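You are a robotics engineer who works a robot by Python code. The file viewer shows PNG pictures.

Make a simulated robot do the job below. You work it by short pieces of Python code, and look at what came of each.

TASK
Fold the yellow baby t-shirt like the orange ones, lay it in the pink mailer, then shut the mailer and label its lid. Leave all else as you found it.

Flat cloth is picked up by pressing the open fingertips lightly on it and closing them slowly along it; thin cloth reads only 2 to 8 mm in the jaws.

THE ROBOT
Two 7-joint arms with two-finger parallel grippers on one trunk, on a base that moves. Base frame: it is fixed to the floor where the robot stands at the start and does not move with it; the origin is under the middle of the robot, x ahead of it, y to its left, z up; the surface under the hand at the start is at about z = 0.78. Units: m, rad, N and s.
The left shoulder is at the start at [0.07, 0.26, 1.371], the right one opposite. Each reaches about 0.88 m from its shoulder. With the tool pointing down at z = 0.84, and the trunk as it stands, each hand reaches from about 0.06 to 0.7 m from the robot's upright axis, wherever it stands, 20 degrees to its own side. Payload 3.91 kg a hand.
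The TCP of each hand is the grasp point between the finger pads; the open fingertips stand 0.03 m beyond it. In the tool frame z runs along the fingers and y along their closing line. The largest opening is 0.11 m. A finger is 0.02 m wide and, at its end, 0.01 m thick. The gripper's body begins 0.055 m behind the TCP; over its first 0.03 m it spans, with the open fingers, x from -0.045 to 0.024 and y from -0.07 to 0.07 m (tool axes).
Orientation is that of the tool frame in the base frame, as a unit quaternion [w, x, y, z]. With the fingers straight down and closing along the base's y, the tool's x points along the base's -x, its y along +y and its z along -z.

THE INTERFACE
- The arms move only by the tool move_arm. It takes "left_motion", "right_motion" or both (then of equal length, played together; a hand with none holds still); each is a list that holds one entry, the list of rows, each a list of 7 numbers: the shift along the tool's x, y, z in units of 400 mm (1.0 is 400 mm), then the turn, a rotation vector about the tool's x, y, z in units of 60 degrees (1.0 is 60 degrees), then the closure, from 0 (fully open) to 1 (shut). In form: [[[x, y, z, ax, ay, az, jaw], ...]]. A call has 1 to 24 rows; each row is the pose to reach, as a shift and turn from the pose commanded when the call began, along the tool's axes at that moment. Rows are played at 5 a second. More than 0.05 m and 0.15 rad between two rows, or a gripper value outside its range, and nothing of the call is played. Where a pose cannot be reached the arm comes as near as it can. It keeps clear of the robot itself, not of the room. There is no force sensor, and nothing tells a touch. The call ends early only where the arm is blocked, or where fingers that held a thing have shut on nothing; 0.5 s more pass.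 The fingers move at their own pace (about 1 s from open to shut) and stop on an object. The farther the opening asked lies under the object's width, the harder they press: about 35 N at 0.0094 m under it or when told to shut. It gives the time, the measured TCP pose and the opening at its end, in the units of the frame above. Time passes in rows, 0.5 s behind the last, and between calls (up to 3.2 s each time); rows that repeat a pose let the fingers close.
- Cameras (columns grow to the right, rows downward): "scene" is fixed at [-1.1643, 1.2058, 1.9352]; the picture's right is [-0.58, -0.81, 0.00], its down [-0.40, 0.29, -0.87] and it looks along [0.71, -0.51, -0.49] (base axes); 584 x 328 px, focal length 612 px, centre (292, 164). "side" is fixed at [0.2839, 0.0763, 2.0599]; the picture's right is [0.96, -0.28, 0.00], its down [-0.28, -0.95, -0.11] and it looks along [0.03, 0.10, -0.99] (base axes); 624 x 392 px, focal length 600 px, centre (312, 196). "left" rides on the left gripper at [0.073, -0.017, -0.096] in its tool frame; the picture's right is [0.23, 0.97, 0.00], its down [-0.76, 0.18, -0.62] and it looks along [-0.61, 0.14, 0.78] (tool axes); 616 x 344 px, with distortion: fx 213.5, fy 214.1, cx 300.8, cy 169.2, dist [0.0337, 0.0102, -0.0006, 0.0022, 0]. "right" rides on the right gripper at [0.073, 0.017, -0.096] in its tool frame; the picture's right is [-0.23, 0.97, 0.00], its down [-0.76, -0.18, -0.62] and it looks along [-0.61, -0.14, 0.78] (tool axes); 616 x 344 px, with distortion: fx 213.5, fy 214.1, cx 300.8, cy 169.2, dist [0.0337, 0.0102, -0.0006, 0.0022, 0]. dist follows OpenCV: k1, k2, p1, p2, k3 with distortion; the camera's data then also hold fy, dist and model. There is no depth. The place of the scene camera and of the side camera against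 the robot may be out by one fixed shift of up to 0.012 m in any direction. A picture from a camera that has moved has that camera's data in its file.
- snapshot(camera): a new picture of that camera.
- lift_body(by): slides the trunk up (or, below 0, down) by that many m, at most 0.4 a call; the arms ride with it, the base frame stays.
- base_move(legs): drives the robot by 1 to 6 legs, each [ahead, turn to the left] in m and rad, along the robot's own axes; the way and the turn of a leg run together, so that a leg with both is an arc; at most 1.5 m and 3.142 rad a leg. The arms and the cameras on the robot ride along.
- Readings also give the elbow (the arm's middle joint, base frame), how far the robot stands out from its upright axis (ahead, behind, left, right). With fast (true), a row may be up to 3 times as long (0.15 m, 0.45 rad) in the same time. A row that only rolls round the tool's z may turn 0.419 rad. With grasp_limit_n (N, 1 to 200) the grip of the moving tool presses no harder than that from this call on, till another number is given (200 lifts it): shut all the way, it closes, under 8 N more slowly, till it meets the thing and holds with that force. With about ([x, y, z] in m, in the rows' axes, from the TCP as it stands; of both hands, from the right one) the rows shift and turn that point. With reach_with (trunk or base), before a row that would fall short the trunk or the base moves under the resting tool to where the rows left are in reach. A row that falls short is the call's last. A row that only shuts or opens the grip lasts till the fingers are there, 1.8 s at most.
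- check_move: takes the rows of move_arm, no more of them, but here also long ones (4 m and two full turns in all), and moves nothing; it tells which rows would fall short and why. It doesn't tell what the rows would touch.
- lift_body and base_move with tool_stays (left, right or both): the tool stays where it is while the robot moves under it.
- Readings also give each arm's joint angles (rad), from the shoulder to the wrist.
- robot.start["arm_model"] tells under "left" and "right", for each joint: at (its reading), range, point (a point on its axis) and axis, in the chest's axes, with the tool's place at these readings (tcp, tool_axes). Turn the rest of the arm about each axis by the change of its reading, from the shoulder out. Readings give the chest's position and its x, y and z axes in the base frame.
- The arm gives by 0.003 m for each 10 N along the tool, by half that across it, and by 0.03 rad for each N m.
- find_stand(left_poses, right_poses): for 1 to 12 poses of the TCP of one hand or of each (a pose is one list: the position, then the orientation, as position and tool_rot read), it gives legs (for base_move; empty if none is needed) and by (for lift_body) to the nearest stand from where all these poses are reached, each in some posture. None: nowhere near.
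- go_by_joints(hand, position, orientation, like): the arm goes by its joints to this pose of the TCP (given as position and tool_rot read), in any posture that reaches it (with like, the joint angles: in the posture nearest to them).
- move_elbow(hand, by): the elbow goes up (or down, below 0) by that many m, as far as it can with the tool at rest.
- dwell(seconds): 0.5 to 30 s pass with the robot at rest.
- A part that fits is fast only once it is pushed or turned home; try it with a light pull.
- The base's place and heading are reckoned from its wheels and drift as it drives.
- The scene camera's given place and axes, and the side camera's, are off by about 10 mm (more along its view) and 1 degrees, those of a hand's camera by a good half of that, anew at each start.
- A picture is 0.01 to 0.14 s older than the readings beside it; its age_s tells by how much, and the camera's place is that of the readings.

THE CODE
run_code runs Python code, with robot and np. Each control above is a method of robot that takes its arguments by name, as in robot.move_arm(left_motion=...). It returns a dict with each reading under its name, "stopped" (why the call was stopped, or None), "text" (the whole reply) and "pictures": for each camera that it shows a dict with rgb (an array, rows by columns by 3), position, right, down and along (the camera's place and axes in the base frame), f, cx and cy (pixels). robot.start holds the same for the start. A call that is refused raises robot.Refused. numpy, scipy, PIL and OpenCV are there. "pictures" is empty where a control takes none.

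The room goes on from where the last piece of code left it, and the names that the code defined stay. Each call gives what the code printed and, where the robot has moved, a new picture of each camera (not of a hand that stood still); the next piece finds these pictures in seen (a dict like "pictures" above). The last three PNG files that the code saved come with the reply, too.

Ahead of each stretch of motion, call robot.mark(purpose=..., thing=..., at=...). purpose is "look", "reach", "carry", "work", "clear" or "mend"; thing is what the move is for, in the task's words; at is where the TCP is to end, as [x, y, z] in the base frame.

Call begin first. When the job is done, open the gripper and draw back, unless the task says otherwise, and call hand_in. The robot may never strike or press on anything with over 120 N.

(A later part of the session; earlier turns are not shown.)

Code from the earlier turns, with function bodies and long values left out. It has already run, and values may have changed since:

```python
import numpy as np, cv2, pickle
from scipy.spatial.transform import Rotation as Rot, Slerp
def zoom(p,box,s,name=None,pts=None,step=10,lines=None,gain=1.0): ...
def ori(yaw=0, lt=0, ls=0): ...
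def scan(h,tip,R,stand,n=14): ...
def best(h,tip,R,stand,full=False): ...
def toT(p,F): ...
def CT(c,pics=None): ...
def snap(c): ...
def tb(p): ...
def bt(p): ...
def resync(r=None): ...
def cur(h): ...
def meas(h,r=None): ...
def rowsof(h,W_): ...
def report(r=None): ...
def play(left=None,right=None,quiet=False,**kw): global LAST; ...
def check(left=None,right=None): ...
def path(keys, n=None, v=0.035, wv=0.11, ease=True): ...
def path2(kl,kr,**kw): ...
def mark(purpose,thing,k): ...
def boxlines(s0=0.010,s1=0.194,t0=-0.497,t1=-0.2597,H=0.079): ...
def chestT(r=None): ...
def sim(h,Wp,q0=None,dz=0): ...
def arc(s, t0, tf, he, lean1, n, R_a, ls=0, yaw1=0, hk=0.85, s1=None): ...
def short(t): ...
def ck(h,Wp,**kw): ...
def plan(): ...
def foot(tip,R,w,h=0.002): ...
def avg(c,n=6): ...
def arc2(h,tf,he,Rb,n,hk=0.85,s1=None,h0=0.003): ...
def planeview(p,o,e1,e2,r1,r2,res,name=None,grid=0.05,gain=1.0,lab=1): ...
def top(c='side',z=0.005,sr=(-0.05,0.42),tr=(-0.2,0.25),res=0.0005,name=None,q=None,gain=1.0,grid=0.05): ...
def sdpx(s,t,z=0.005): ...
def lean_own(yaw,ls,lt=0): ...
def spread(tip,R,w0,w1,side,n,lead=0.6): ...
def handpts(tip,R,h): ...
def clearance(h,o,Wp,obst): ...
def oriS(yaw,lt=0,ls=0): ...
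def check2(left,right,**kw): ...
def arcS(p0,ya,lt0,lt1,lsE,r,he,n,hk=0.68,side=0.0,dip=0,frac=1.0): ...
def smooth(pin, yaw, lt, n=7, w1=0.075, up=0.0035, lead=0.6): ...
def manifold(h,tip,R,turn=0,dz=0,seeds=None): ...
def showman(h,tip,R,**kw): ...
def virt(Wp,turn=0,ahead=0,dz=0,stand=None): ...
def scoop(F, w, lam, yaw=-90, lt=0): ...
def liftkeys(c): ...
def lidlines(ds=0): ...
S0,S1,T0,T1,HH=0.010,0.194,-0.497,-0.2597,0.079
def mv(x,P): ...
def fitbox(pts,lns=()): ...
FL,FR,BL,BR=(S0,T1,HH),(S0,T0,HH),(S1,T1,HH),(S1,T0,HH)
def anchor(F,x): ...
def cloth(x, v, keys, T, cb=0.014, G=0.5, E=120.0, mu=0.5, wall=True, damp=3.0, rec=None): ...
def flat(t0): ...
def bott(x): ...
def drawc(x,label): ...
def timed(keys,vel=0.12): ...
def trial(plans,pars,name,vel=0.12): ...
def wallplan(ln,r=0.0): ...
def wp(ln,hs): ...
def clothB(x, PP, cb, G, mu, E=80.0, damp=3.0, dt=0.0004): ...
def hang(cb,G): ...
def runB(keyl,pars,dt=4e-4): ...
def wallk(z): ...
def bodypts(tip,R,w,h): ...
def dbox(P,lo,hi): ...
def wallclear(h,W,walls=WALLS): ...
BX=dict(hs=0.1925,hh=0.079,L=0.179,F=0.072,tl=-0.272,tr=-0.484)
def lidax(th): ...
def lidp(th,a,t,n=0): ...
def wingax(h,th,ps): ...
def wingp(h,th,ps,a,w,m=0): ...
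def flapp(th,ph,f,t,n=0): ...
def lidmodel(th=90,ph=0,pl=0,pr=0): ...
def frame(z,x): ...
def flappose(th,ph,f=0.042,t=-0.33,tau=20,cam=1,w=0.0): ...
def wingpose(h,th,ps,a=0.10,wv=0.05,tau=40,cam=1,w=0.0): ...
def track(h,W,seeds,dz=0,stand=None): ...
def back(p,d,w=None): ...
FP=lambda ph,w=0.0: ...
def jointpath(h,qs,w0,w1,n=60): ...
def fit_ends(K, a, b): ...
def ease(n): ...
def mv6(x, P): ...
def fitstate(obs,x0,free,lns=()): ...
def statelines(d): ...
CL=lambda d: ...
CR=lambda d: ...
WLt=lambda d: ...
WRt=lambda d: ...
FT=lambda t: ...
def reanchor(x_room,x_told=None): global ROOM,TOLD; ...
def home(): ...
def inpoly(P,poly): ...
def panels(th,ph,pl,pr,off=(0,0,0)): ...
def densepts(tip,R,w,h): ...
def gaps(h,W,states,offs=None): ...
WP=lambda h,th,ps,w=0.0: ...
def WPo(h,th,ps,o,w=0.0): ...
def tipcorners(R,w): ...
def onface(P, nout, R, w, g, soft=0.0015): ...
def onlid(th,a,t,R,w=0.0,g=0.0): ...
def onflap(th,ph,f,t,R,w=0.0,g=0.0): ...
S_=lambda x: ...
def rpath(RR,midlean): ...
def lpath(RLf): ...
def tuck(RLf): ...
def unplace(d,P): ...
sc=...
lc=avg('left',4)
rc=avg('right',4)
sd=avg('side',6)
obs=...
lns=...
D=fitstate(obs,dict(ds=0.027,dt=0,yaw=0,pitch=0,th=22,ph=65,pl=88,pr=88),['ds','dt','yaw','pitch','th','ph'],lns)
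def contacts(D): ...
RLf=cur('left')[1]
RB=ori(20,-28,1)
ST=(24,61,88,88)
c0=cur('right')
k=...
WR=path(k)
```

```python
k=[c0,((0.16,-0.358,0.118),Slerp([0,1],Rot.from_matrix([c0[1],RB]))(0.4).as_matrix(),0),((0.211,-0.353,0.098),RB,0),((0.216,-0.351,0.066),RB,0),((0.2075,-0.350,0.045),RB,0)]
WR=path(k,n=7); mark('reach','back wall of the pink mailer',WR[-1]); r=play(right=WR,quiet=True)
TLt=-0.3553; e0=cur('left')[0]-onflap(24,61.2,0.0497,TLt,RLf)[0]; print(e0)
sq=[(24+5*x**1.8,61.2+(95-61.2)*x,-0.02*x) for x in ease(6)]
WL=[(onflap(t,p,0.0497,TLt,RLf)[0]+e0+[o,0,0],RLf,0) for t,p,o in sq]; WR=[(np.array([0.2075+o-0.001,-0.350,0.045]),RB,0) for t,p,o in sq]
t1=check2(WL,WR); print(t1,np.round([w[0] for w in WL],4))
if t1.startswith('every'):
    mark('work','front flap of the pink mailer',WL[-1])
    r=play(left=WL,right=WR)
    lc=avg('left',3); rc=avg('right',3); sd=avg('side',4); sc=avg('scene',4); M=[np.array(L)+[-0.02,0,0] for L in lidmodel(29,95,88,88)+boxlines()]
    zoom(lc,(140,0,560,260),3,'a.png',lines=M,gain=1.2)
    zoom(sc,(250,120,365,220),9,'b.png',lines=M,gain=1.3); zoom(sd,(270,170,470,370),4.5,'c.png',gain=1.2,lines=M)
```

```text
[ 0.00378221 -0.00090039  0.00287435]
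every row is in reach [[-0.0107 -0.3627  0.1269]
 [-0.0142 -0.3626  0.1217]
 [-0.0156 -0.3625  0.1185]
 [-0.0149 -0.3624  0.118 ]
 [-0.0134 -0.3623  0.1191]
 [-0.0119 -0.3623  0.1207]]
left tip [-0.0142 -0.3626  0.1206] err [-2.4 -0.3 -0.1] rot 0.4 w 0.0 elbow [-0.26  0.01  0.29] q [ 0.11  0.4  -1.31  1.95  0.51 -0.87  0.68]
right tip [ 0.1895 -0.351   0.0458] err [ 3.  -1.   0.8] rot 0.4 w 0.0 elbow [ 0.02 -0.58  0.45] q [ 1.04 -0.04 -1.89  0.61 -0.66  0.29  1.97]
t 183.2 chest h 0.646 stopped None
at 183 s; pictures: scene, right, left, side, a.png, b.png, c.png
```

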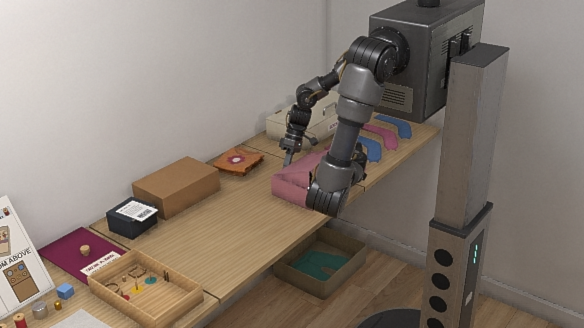

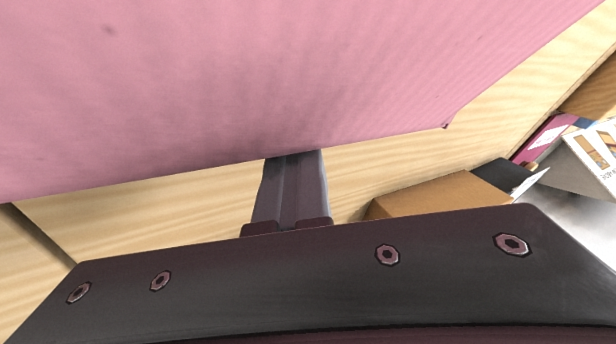

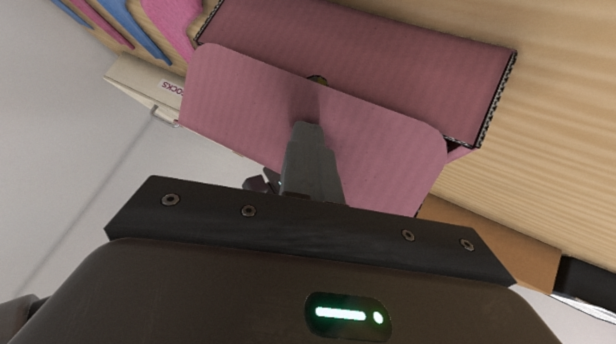

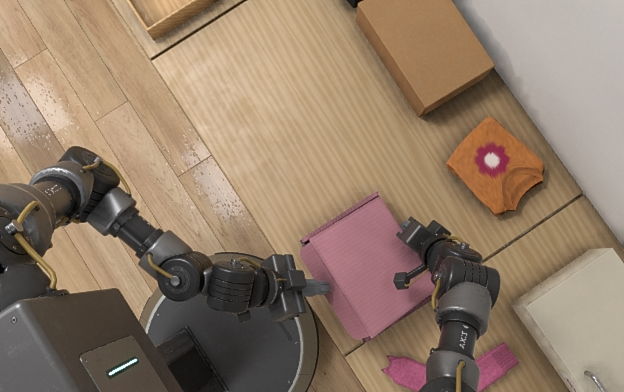

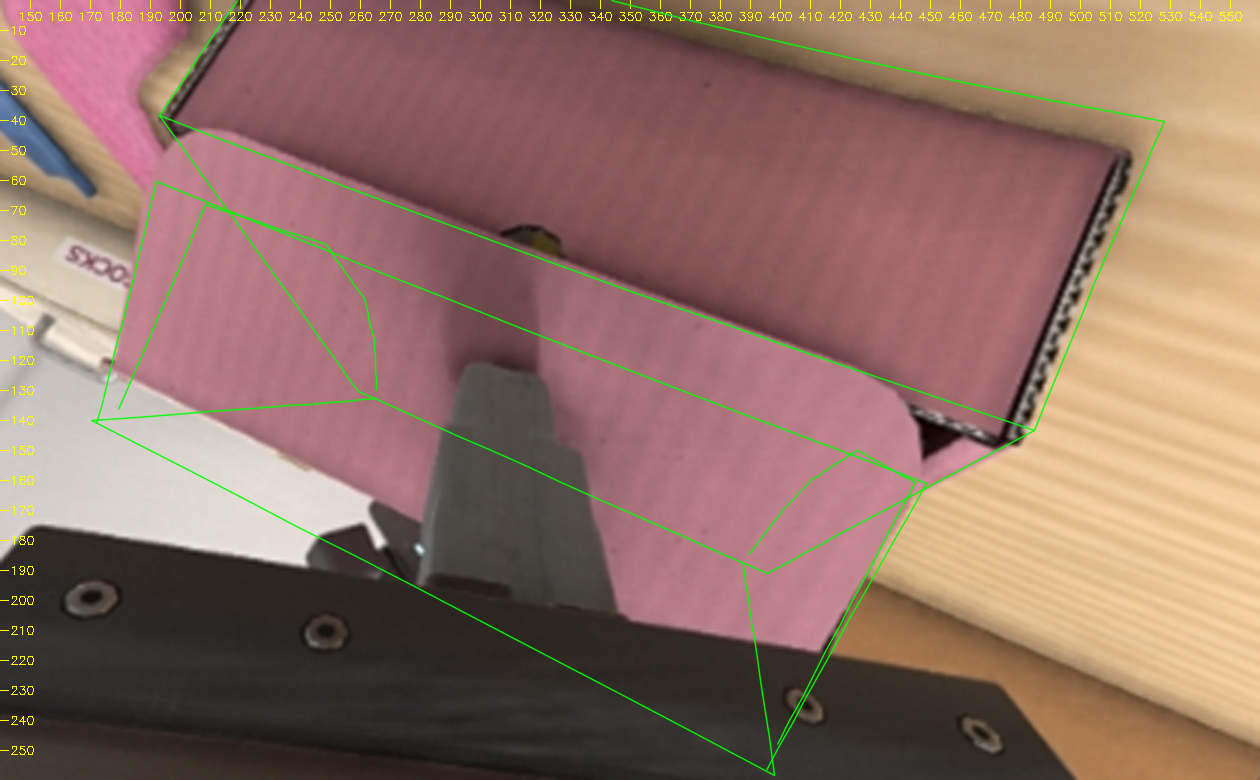

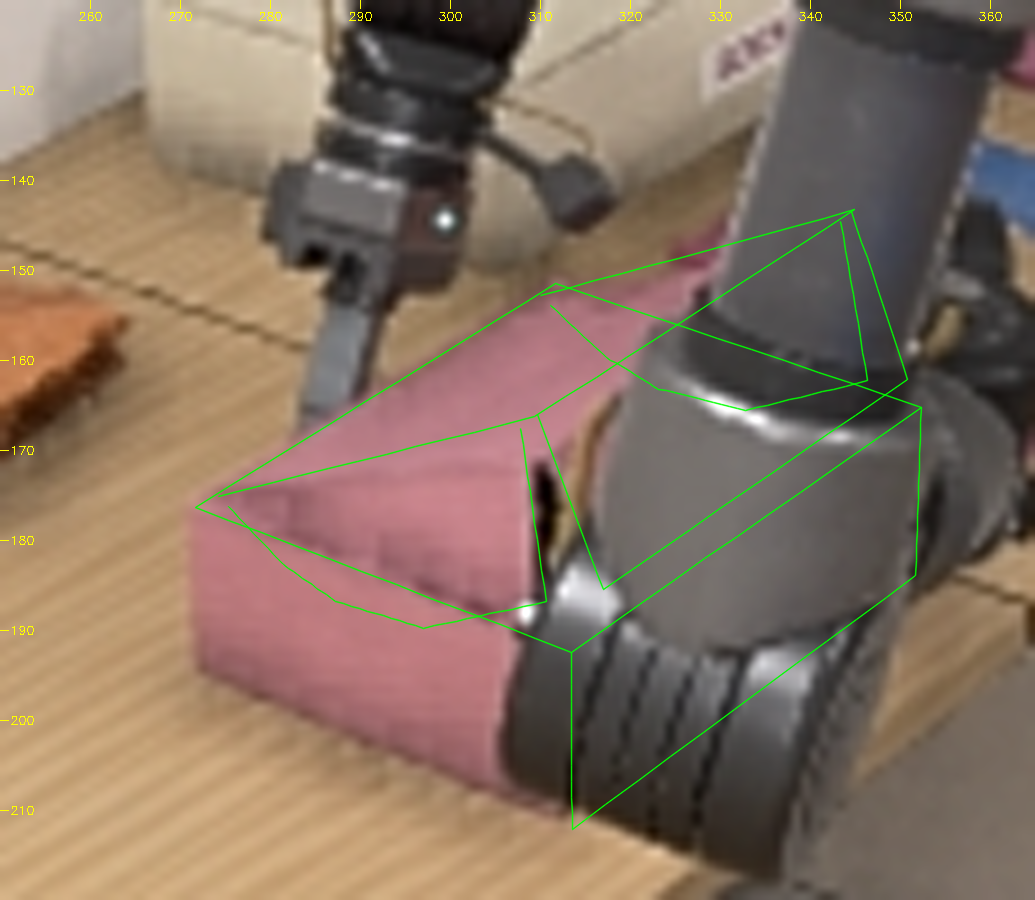

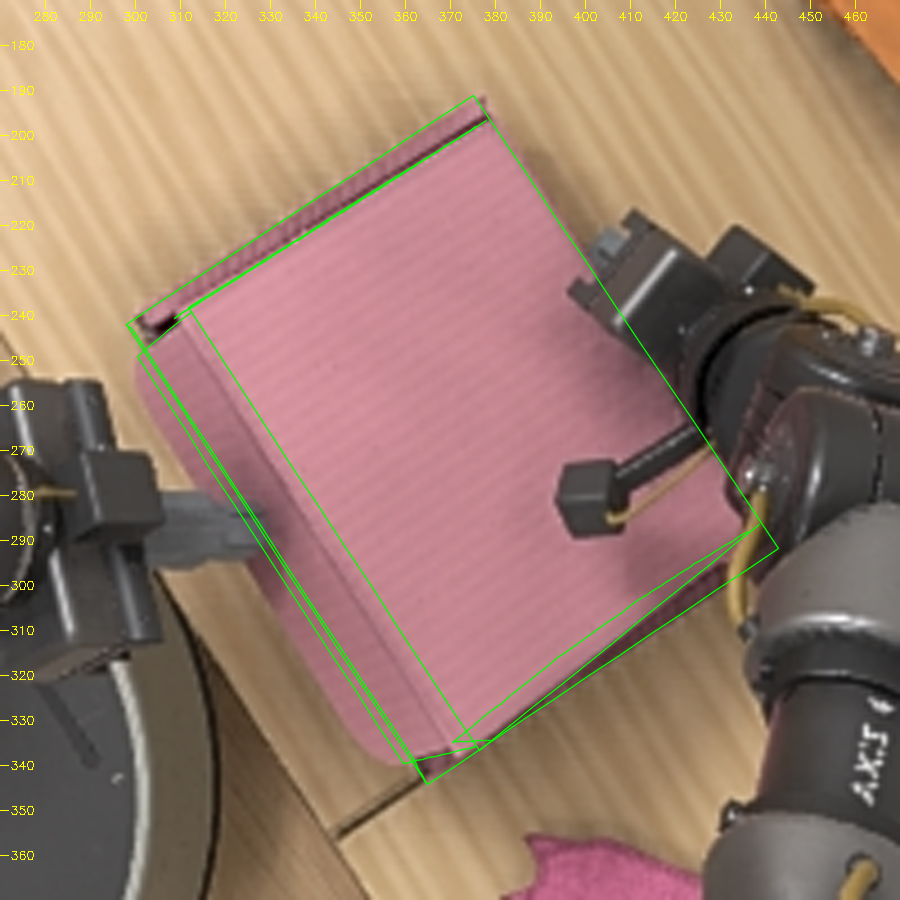

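```python
zoom(lc,(160,0,540,230),3.3,'a.png',gain=1.3)
obs=[(sd,FL,(299.5,241.3)),(sd,BL,(377.7,191.5)),(sd,CL,(310,240)),(sd,CR,(371,337)),(lc,FL,(479.5,148.5)),(lc,FR,(194,38.5)),(lc,CR,(174,120.5)),(rc,BL,(446,127.5)),(sc,(S1,T1,0),(272,194.3))]
lns=[(lc,FT(-0.29),FT(-0.47),(240,51.5)),(lc,FT(-0.29),FT(-0.47),(340,90.5)),(lc,FT(-0.29),FT(-0.47),(410,118)),(sd,FT(-0.29),FT(-0.47),(338,316))]
D=fitstate(obs,dict(ds=-0.017,dt=0,yaw=0,pitch=0,th=20,ph=80,pl=88,pr=88),['ds','dt','yaw','th','ph'],lns)
zoom(lc,(160,0,540,230),3.3,'b.png',gain=1.2,lines=statelines(D)); zoom(sc,(250,120,365,220),9,'c.png',gain=1.3,lines=statelines(D))
contacts(D); print('flap tip',flapp(D['th'],D['ph'],BX['F'],-0.378),'crease',lidp(D['th'],BX['L'],-0.378))
```

```text
{'ds': -0.018, 'dt': -0.0015, 'yaw': -1.1689, 'pitch': 0.0, 'th': 23.068, 'ph': 86.5191, 'pl': 88.0, 'pr': 88.0}
[ 0.2 -0.8  0.2 -0.2  0.4  0.2  0.4  0.6  1.  -2.5 -0.9 -0.4  1.3  0.5 -0.5  0.5  0.1  0.3  1.   0.1 -1.9  0.1]
right gap -0.0333 along -0.0232 t -0.3573
left gap 0.0008 along 0.0293 t -0.3556
flap tip [-0.00436842 -0.378       0.08472861] crease [ 0.02781278 -0.378       0.14913645]
at 183 s; pictures: a.png, b.png, c.png
```

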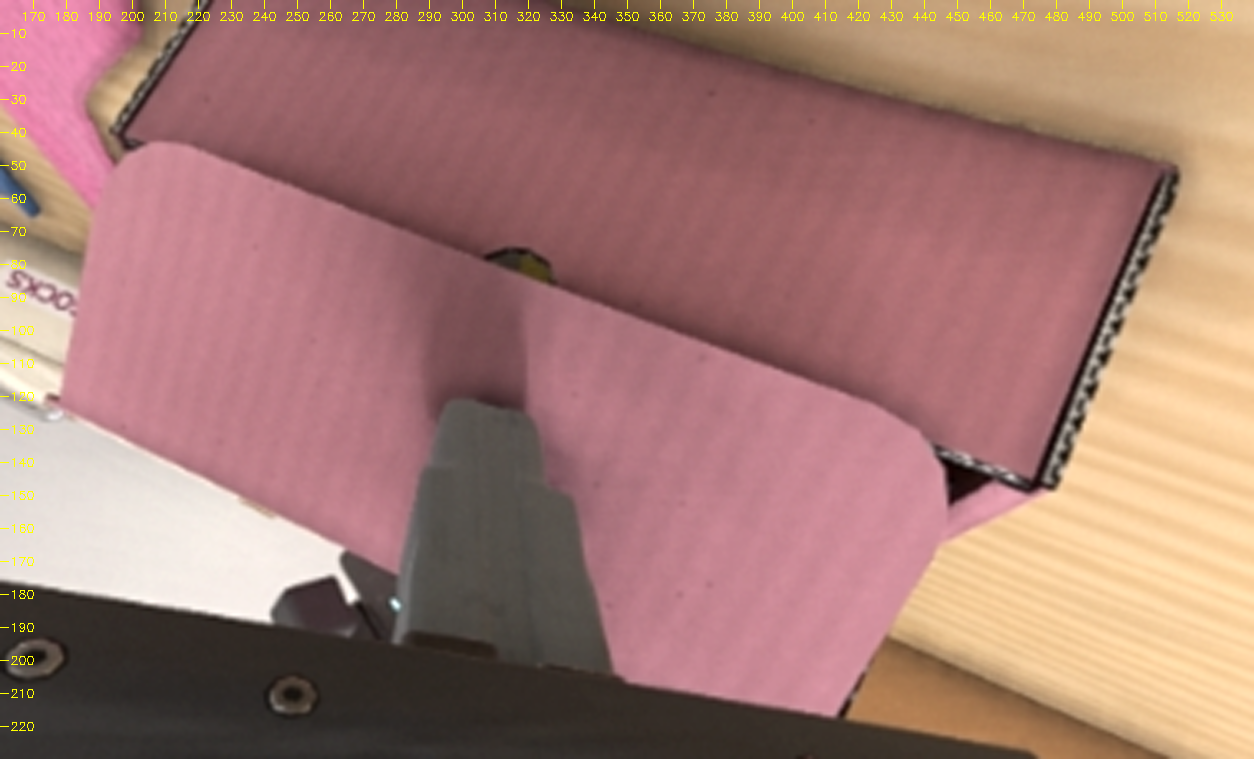

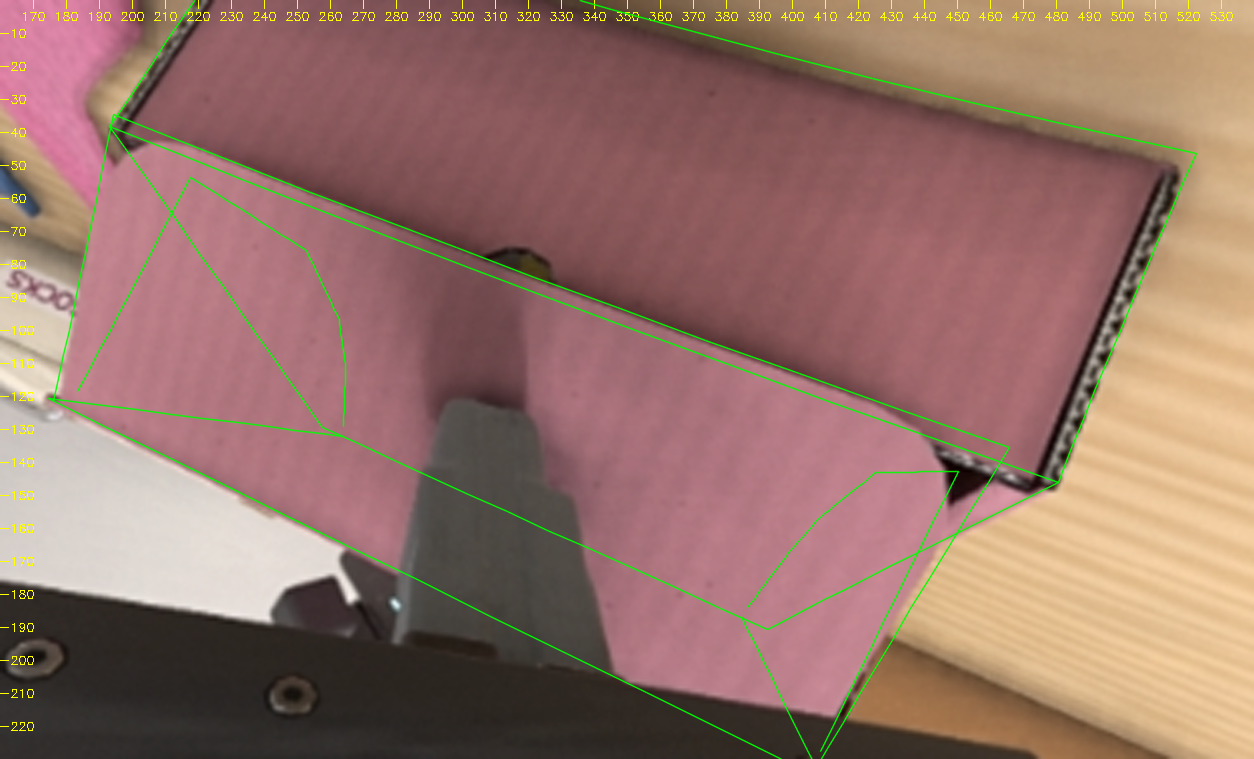

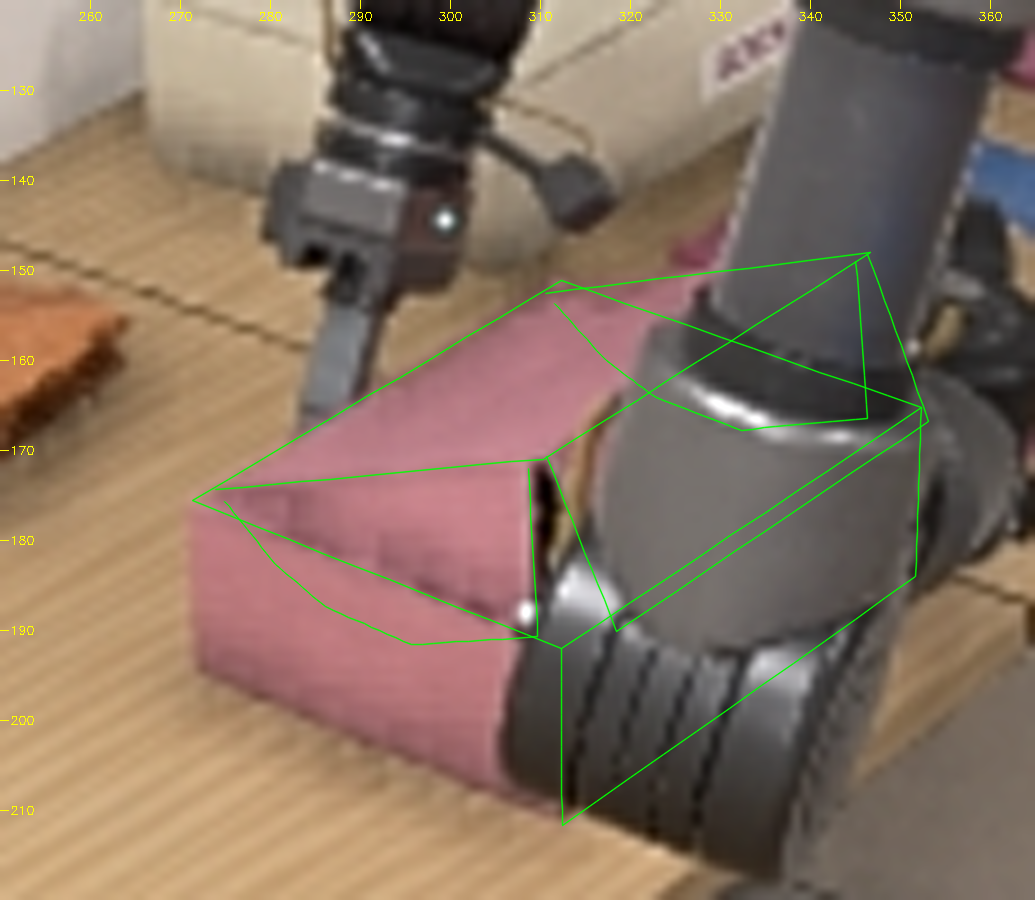

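```python
def rot2(d,v): return Rot.from_rotvec([0,0,np.radians(d['yaw'])]).as_matrix()@np.array(v)
fc=0.0293; cp=lambda t,p:flapp(t,p,fc,0,-0.0015)
L0,R0c=cur('left')[0],cur('right')[0]
sq=[(24.5,88.5,-0.001),(26.5,93,-0.003),(28,99,-0.006),(28.3,105,-0.009),(28,109.5,-0.011)]
WL=[(L0+rot2(D,cp(t,p)-cp(23.07,86.5)+[o+0.0008*(p-86.5)/23,0,0]),RLf,0) for t,p,o in sq]
WR=[(R0c+rot2(D,[o-0.0008*(p-86.5)/23,0,0]),RB,0) for t,p,o in sq]
t1=check2(WL,WR); print(t1,np.round([w[0] for w in WL],4))
if t1.startswith('every'):
    mark('work','front flap of the pink mailer',WL[-1])
    r=play(left=WL,right=WR)
    lc=avg('left',3); rc=avg('right',3); sd=avg('side',4); sc=avg('scene',4); D2=dict(D,ds=D['ds']-0.011,th=28,ph=109); M=statelines(D2)
    zoom(lc,(140,0,560,260),3,'a.png',lines=M,gain=1.2)
    zoom(sc,(250,120,365,220),9,'b.png',lines=M,gain=1.3); zoom(sd,(270,170,470,370),4.5,'c.png',gain=1.2,lines=M)
```

```text
every row is in reach [[-0.0107 -0.3623  0.1246]
 [-0.0088 -0.3623  0.1297]
 [-0.0073 -0.3624  0.1329]
 [-0.0069 -0.3624  0.1328]
 [-0.0068 -0.3624  0.1314]]
left tip [-0.0093 -0.3633  0.1323] err [-2.5 -0.9  1. ] rot 0.5 w 0.0 elbow [-0.25  0.01  0.29] q [ 0.12  0.4  -1.3   1.98  0.51 -0.91  0.67]
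right tip [ 0.1785 -0.3504  0.0459] err [ 3.8 -0.6  0.9] rot 0.4 w 0.0 elbow [ 0.02 -0.6   0.45] q [ 1.03  0.01 -1.86  0.71 -0.66  0.22  1.98]
t 184.6 chest h 0.646 stopped None
at 185 s; pictures: scene, right, left, side, a.png, b.png, c.png
```

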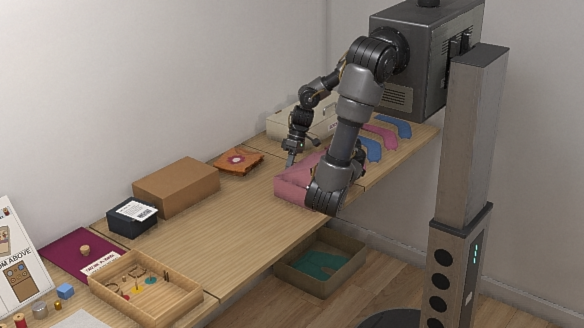

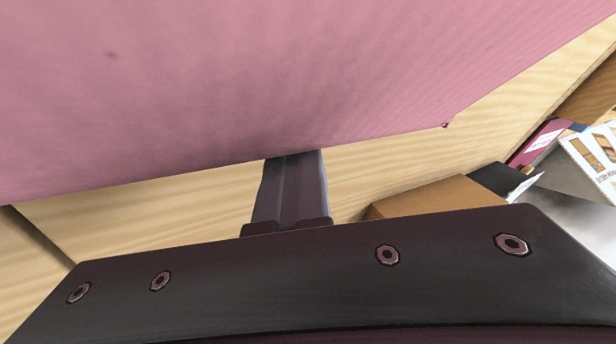

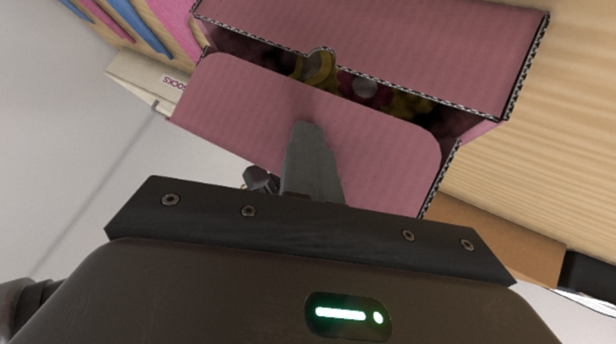

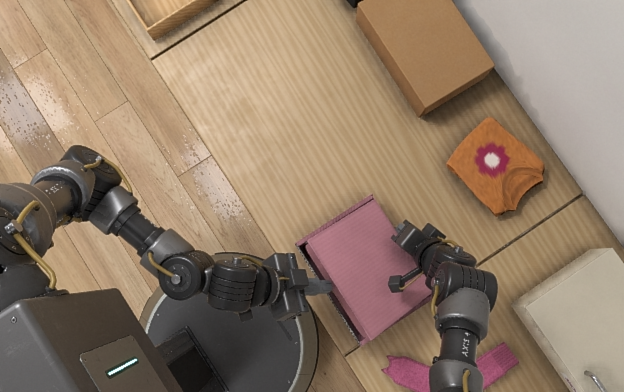

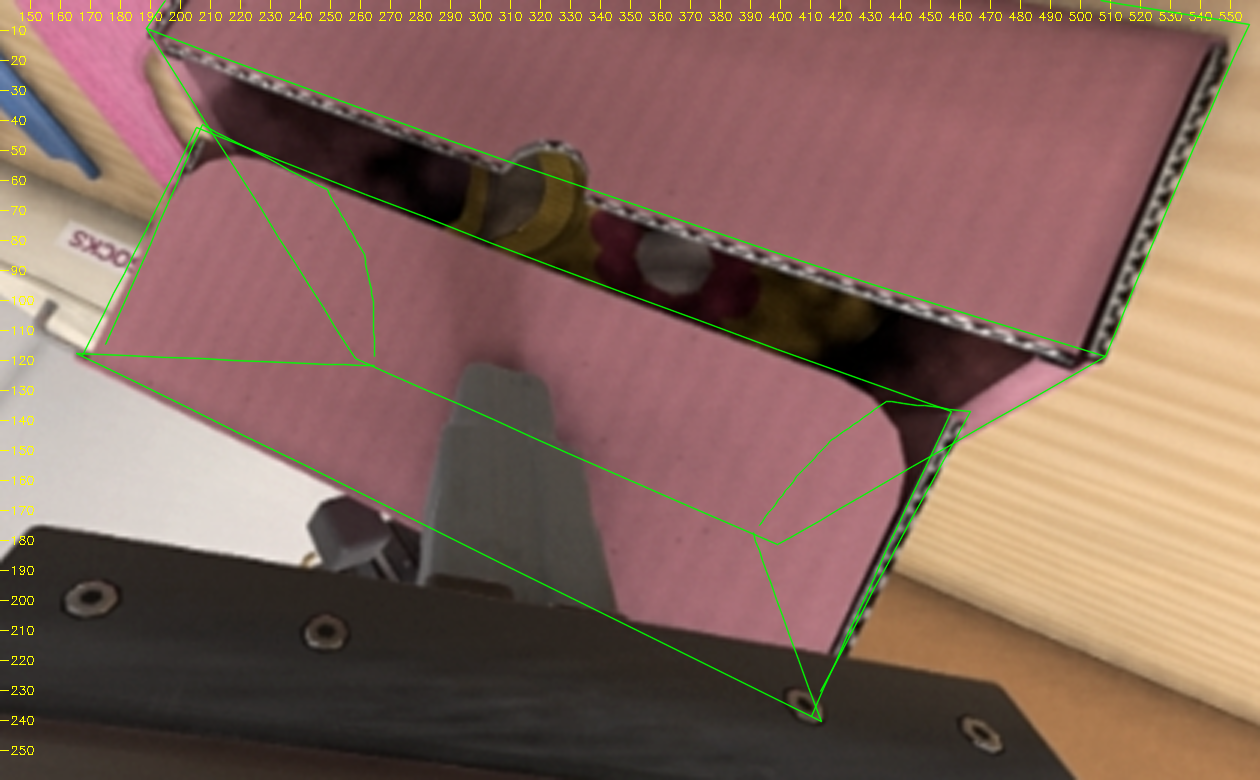

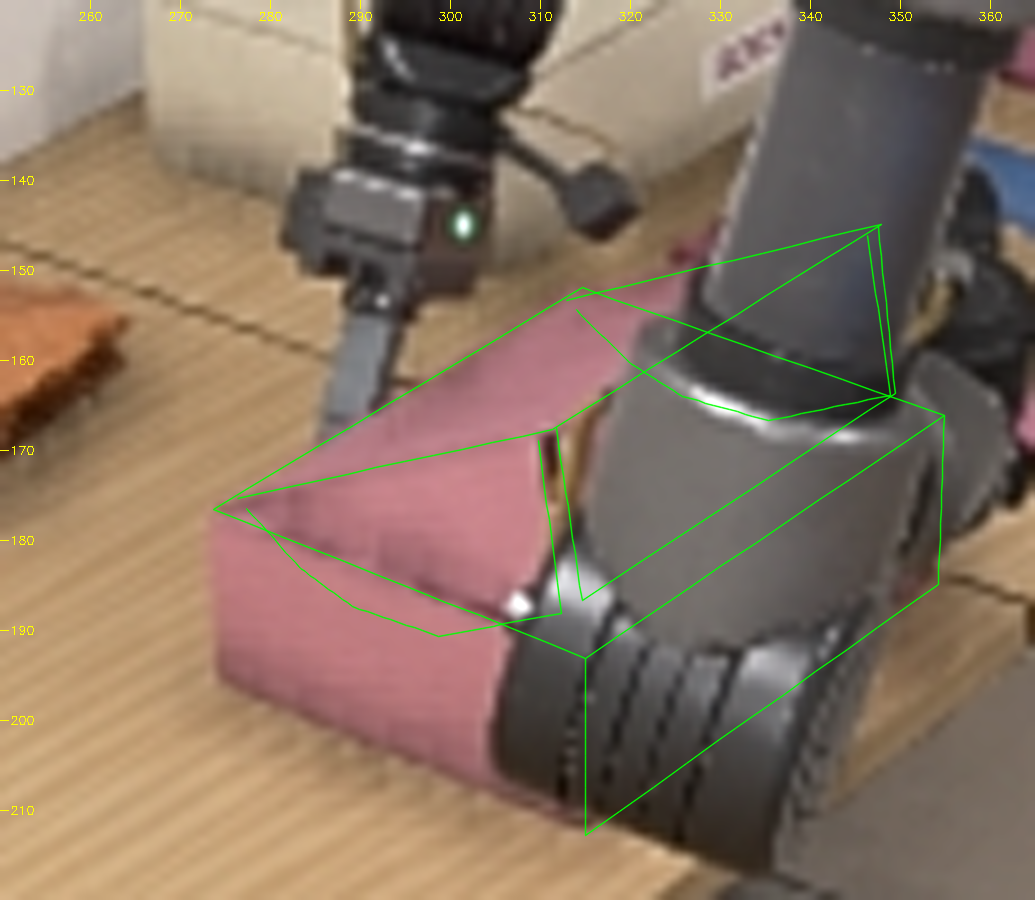

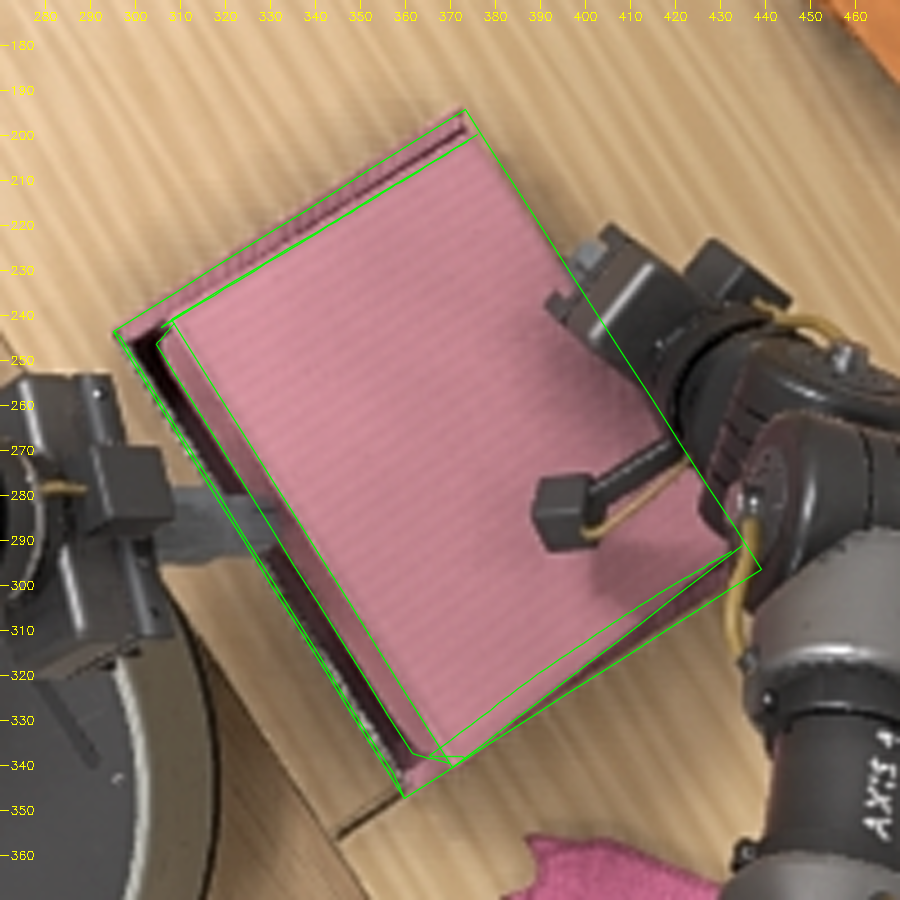

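```python
L0=cur('left')[0]
sq=[(26,109.5),(23,109),(20,108),(17.7,106.5),(16.5,105)]
WL=[(L0+rot2(D,cp(t,p)-cp(28,109.5)),RLf,0) for t,p in sq]; print(np.round([w[0] for w in WL],4))
print(min((w[0]+tipcorners(RLf,0))[:,2].min() for w in WL), ck('left',WL))
mark('work','front flap of the pink mailer',WL[-1])
r=play(left=WL)
lc=avg('left',3); sd=avg('side',4); sc=avg('scene',4); D2=dict(D,ds=D['ds']-0.011,th=16.5,ph=105); M=statelines(D2)
zoom(lc,(140,0,560,260),3,'a.png',gain=1.2)
zoom(sc,(250,120,365,220),9,'b.png',lines=M,gain=1.3); zoom(sd,(270,170,470,370),4.5,'c.png',gain=1.2,lines=M)
```

```text
[[-0.0086 -0.3623  0.1256]
 [-0.0113 -0.3623  0.1169]
 [-0.0137 -0.3622  0.1081]
 [-0.0156 -0.3622  0.1012]
 [-0.0168 -0.3622  0.0977]]
0.08897601588624168 OK
left tip [-0.0188 -0.3631  0.0984] err [-2.  -0.9  0.7] rot 0.3 w 0.0 elbow [-0.27  0.01  0.29] q [ 0.09  0.4  -1.31  1.88  0.5  -0.8   0.69]
right tip [ 0.1774 -0.3501  0.0459] err [ 2.7 -0.4  0.9] rot 0.3 w 0.0 elbow [ 0.02 -0.6   0.45] q [ 1.03  0.01 -1.86  0.71 -0.66  0.22  1.98]
t 186.1 chest h 0.646 stopped None
at 186 s; pictures: scene, left, side, a.png, b.png, c.png
```

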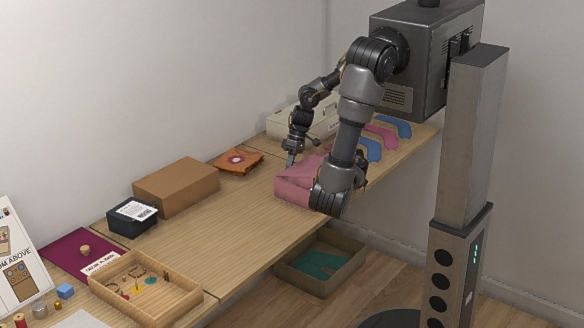

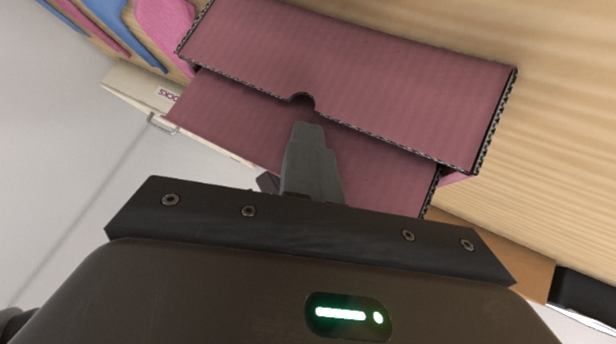

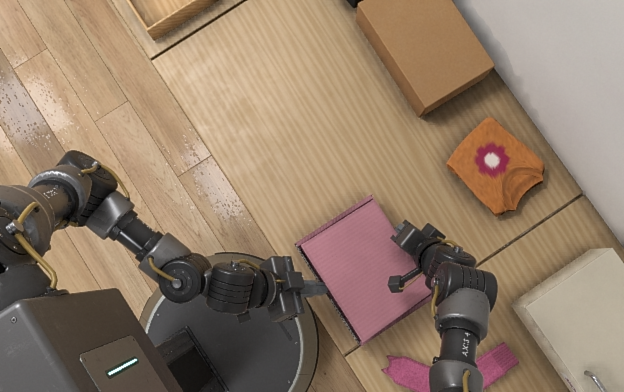

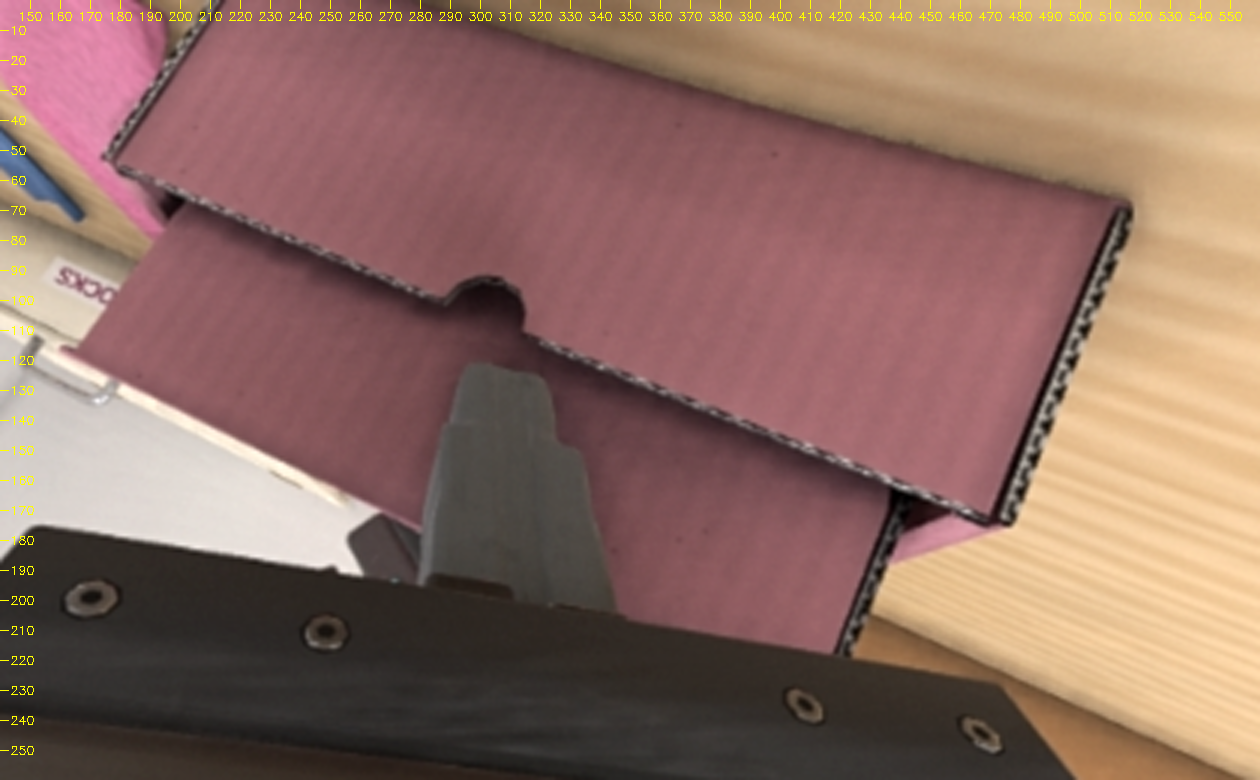

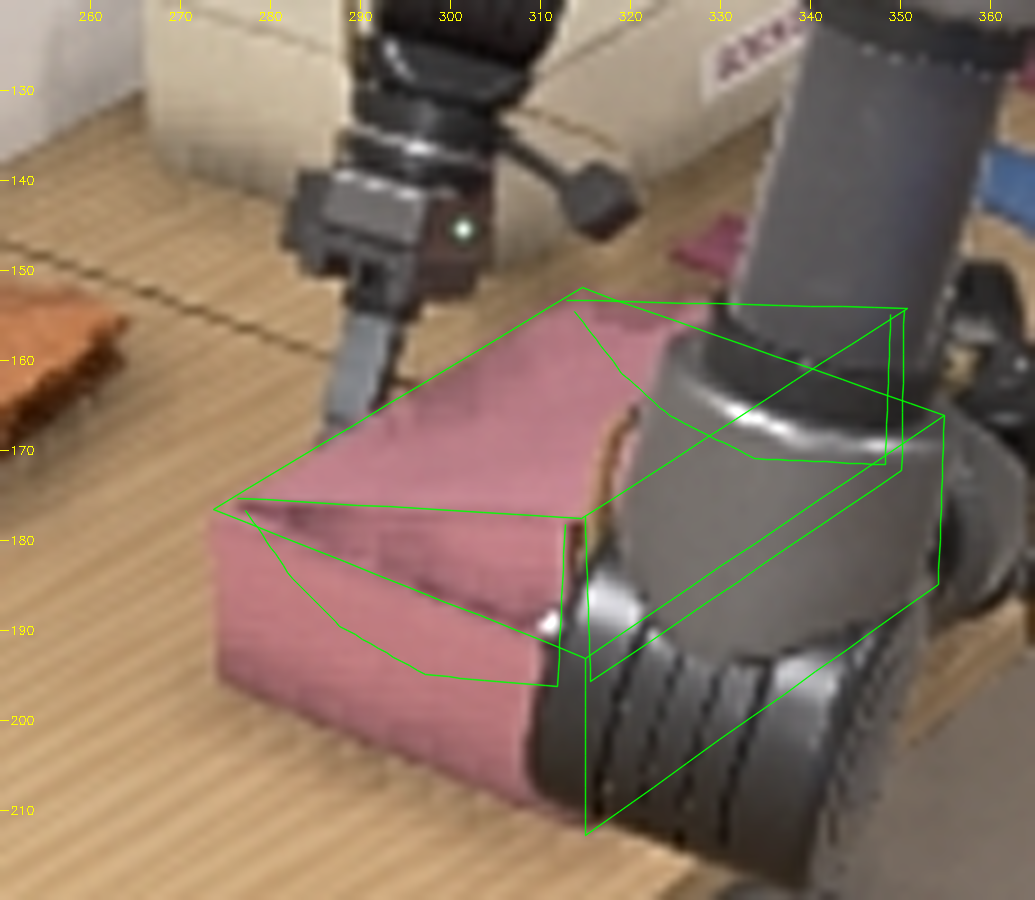

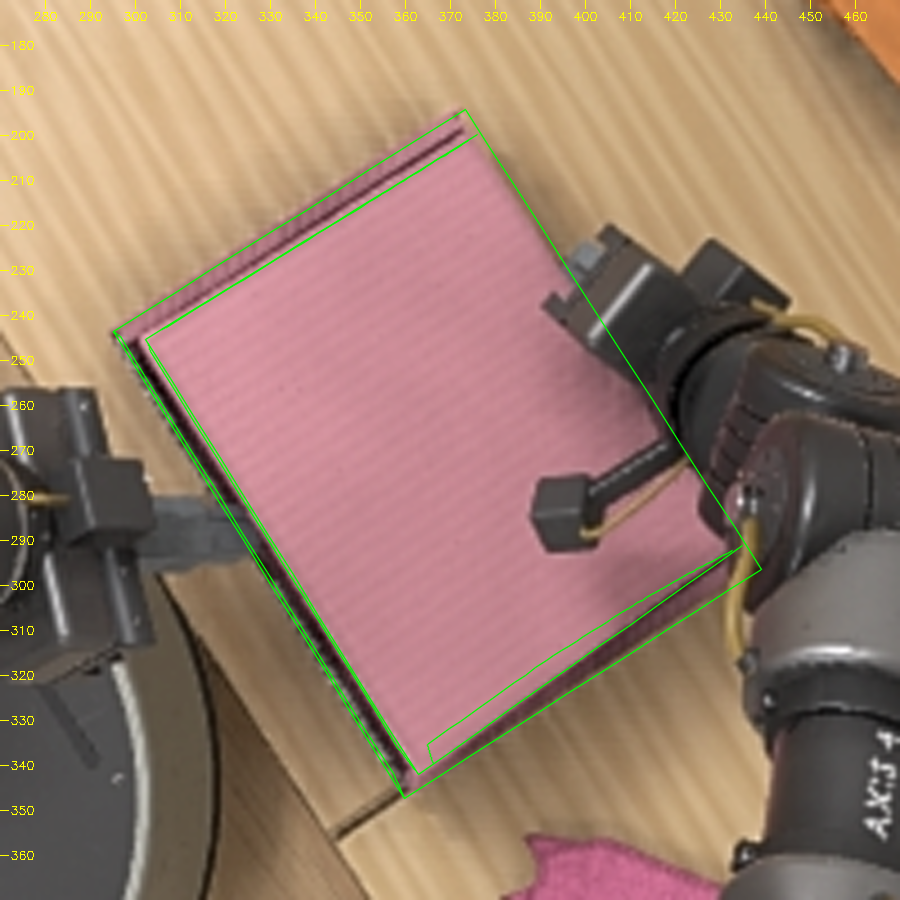

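```python
reanchor([D2['ds'],D2['dt'],np.radians(D2['yaw'])]); print(home()); report()
c,Rch=chestT(); print('chest',c,np.degrees(np.arctan2(Rch[1,0],Rch[0,0])))
sc=avg('scene',12)
zoom(sc,(95,185,175,250),14,'a.png',gain=1.3,step=5)
top(q=sc,z=0.075,sr=(0.28,0.56),tr=(-0.02,0.30),res=0.0003,grid=0.02,gain=1.2,name='b.png')
lc=avg('left',4); zoom(lc,(500,220,616,344),7,'c.png',gain=1.2)
```

```text
(array([-0.00077111,  0.01465774,  0.        ]), np.float64(1.3086693504320936))
left tip [ 0.0098 -0.3635  0.0984] err [-2.  -1.   0.7] rot 0.3 w 0.0 elbow [-0.24  0.01  0.29] q [ 0.09  0.4  -1.31  1.88  0.5  -0.8   0.69]
right tip [ 0.2057 -0.3466  0.0459] err [ 2.7 -0.3  0.9] rot 0.3 w 0.0 elbow [ 0.05 -0.6   0.45] q [ 1.03  0.01 -1.86  0.71 -0.66  0.22  1.98]
t 186.1 chest h 0.646 stopped None
chest [-0.34445574 -0.37433987  0.64597082] 1.3233816493129142
at 186 s; pictures: a.png, b.png, c.png
```

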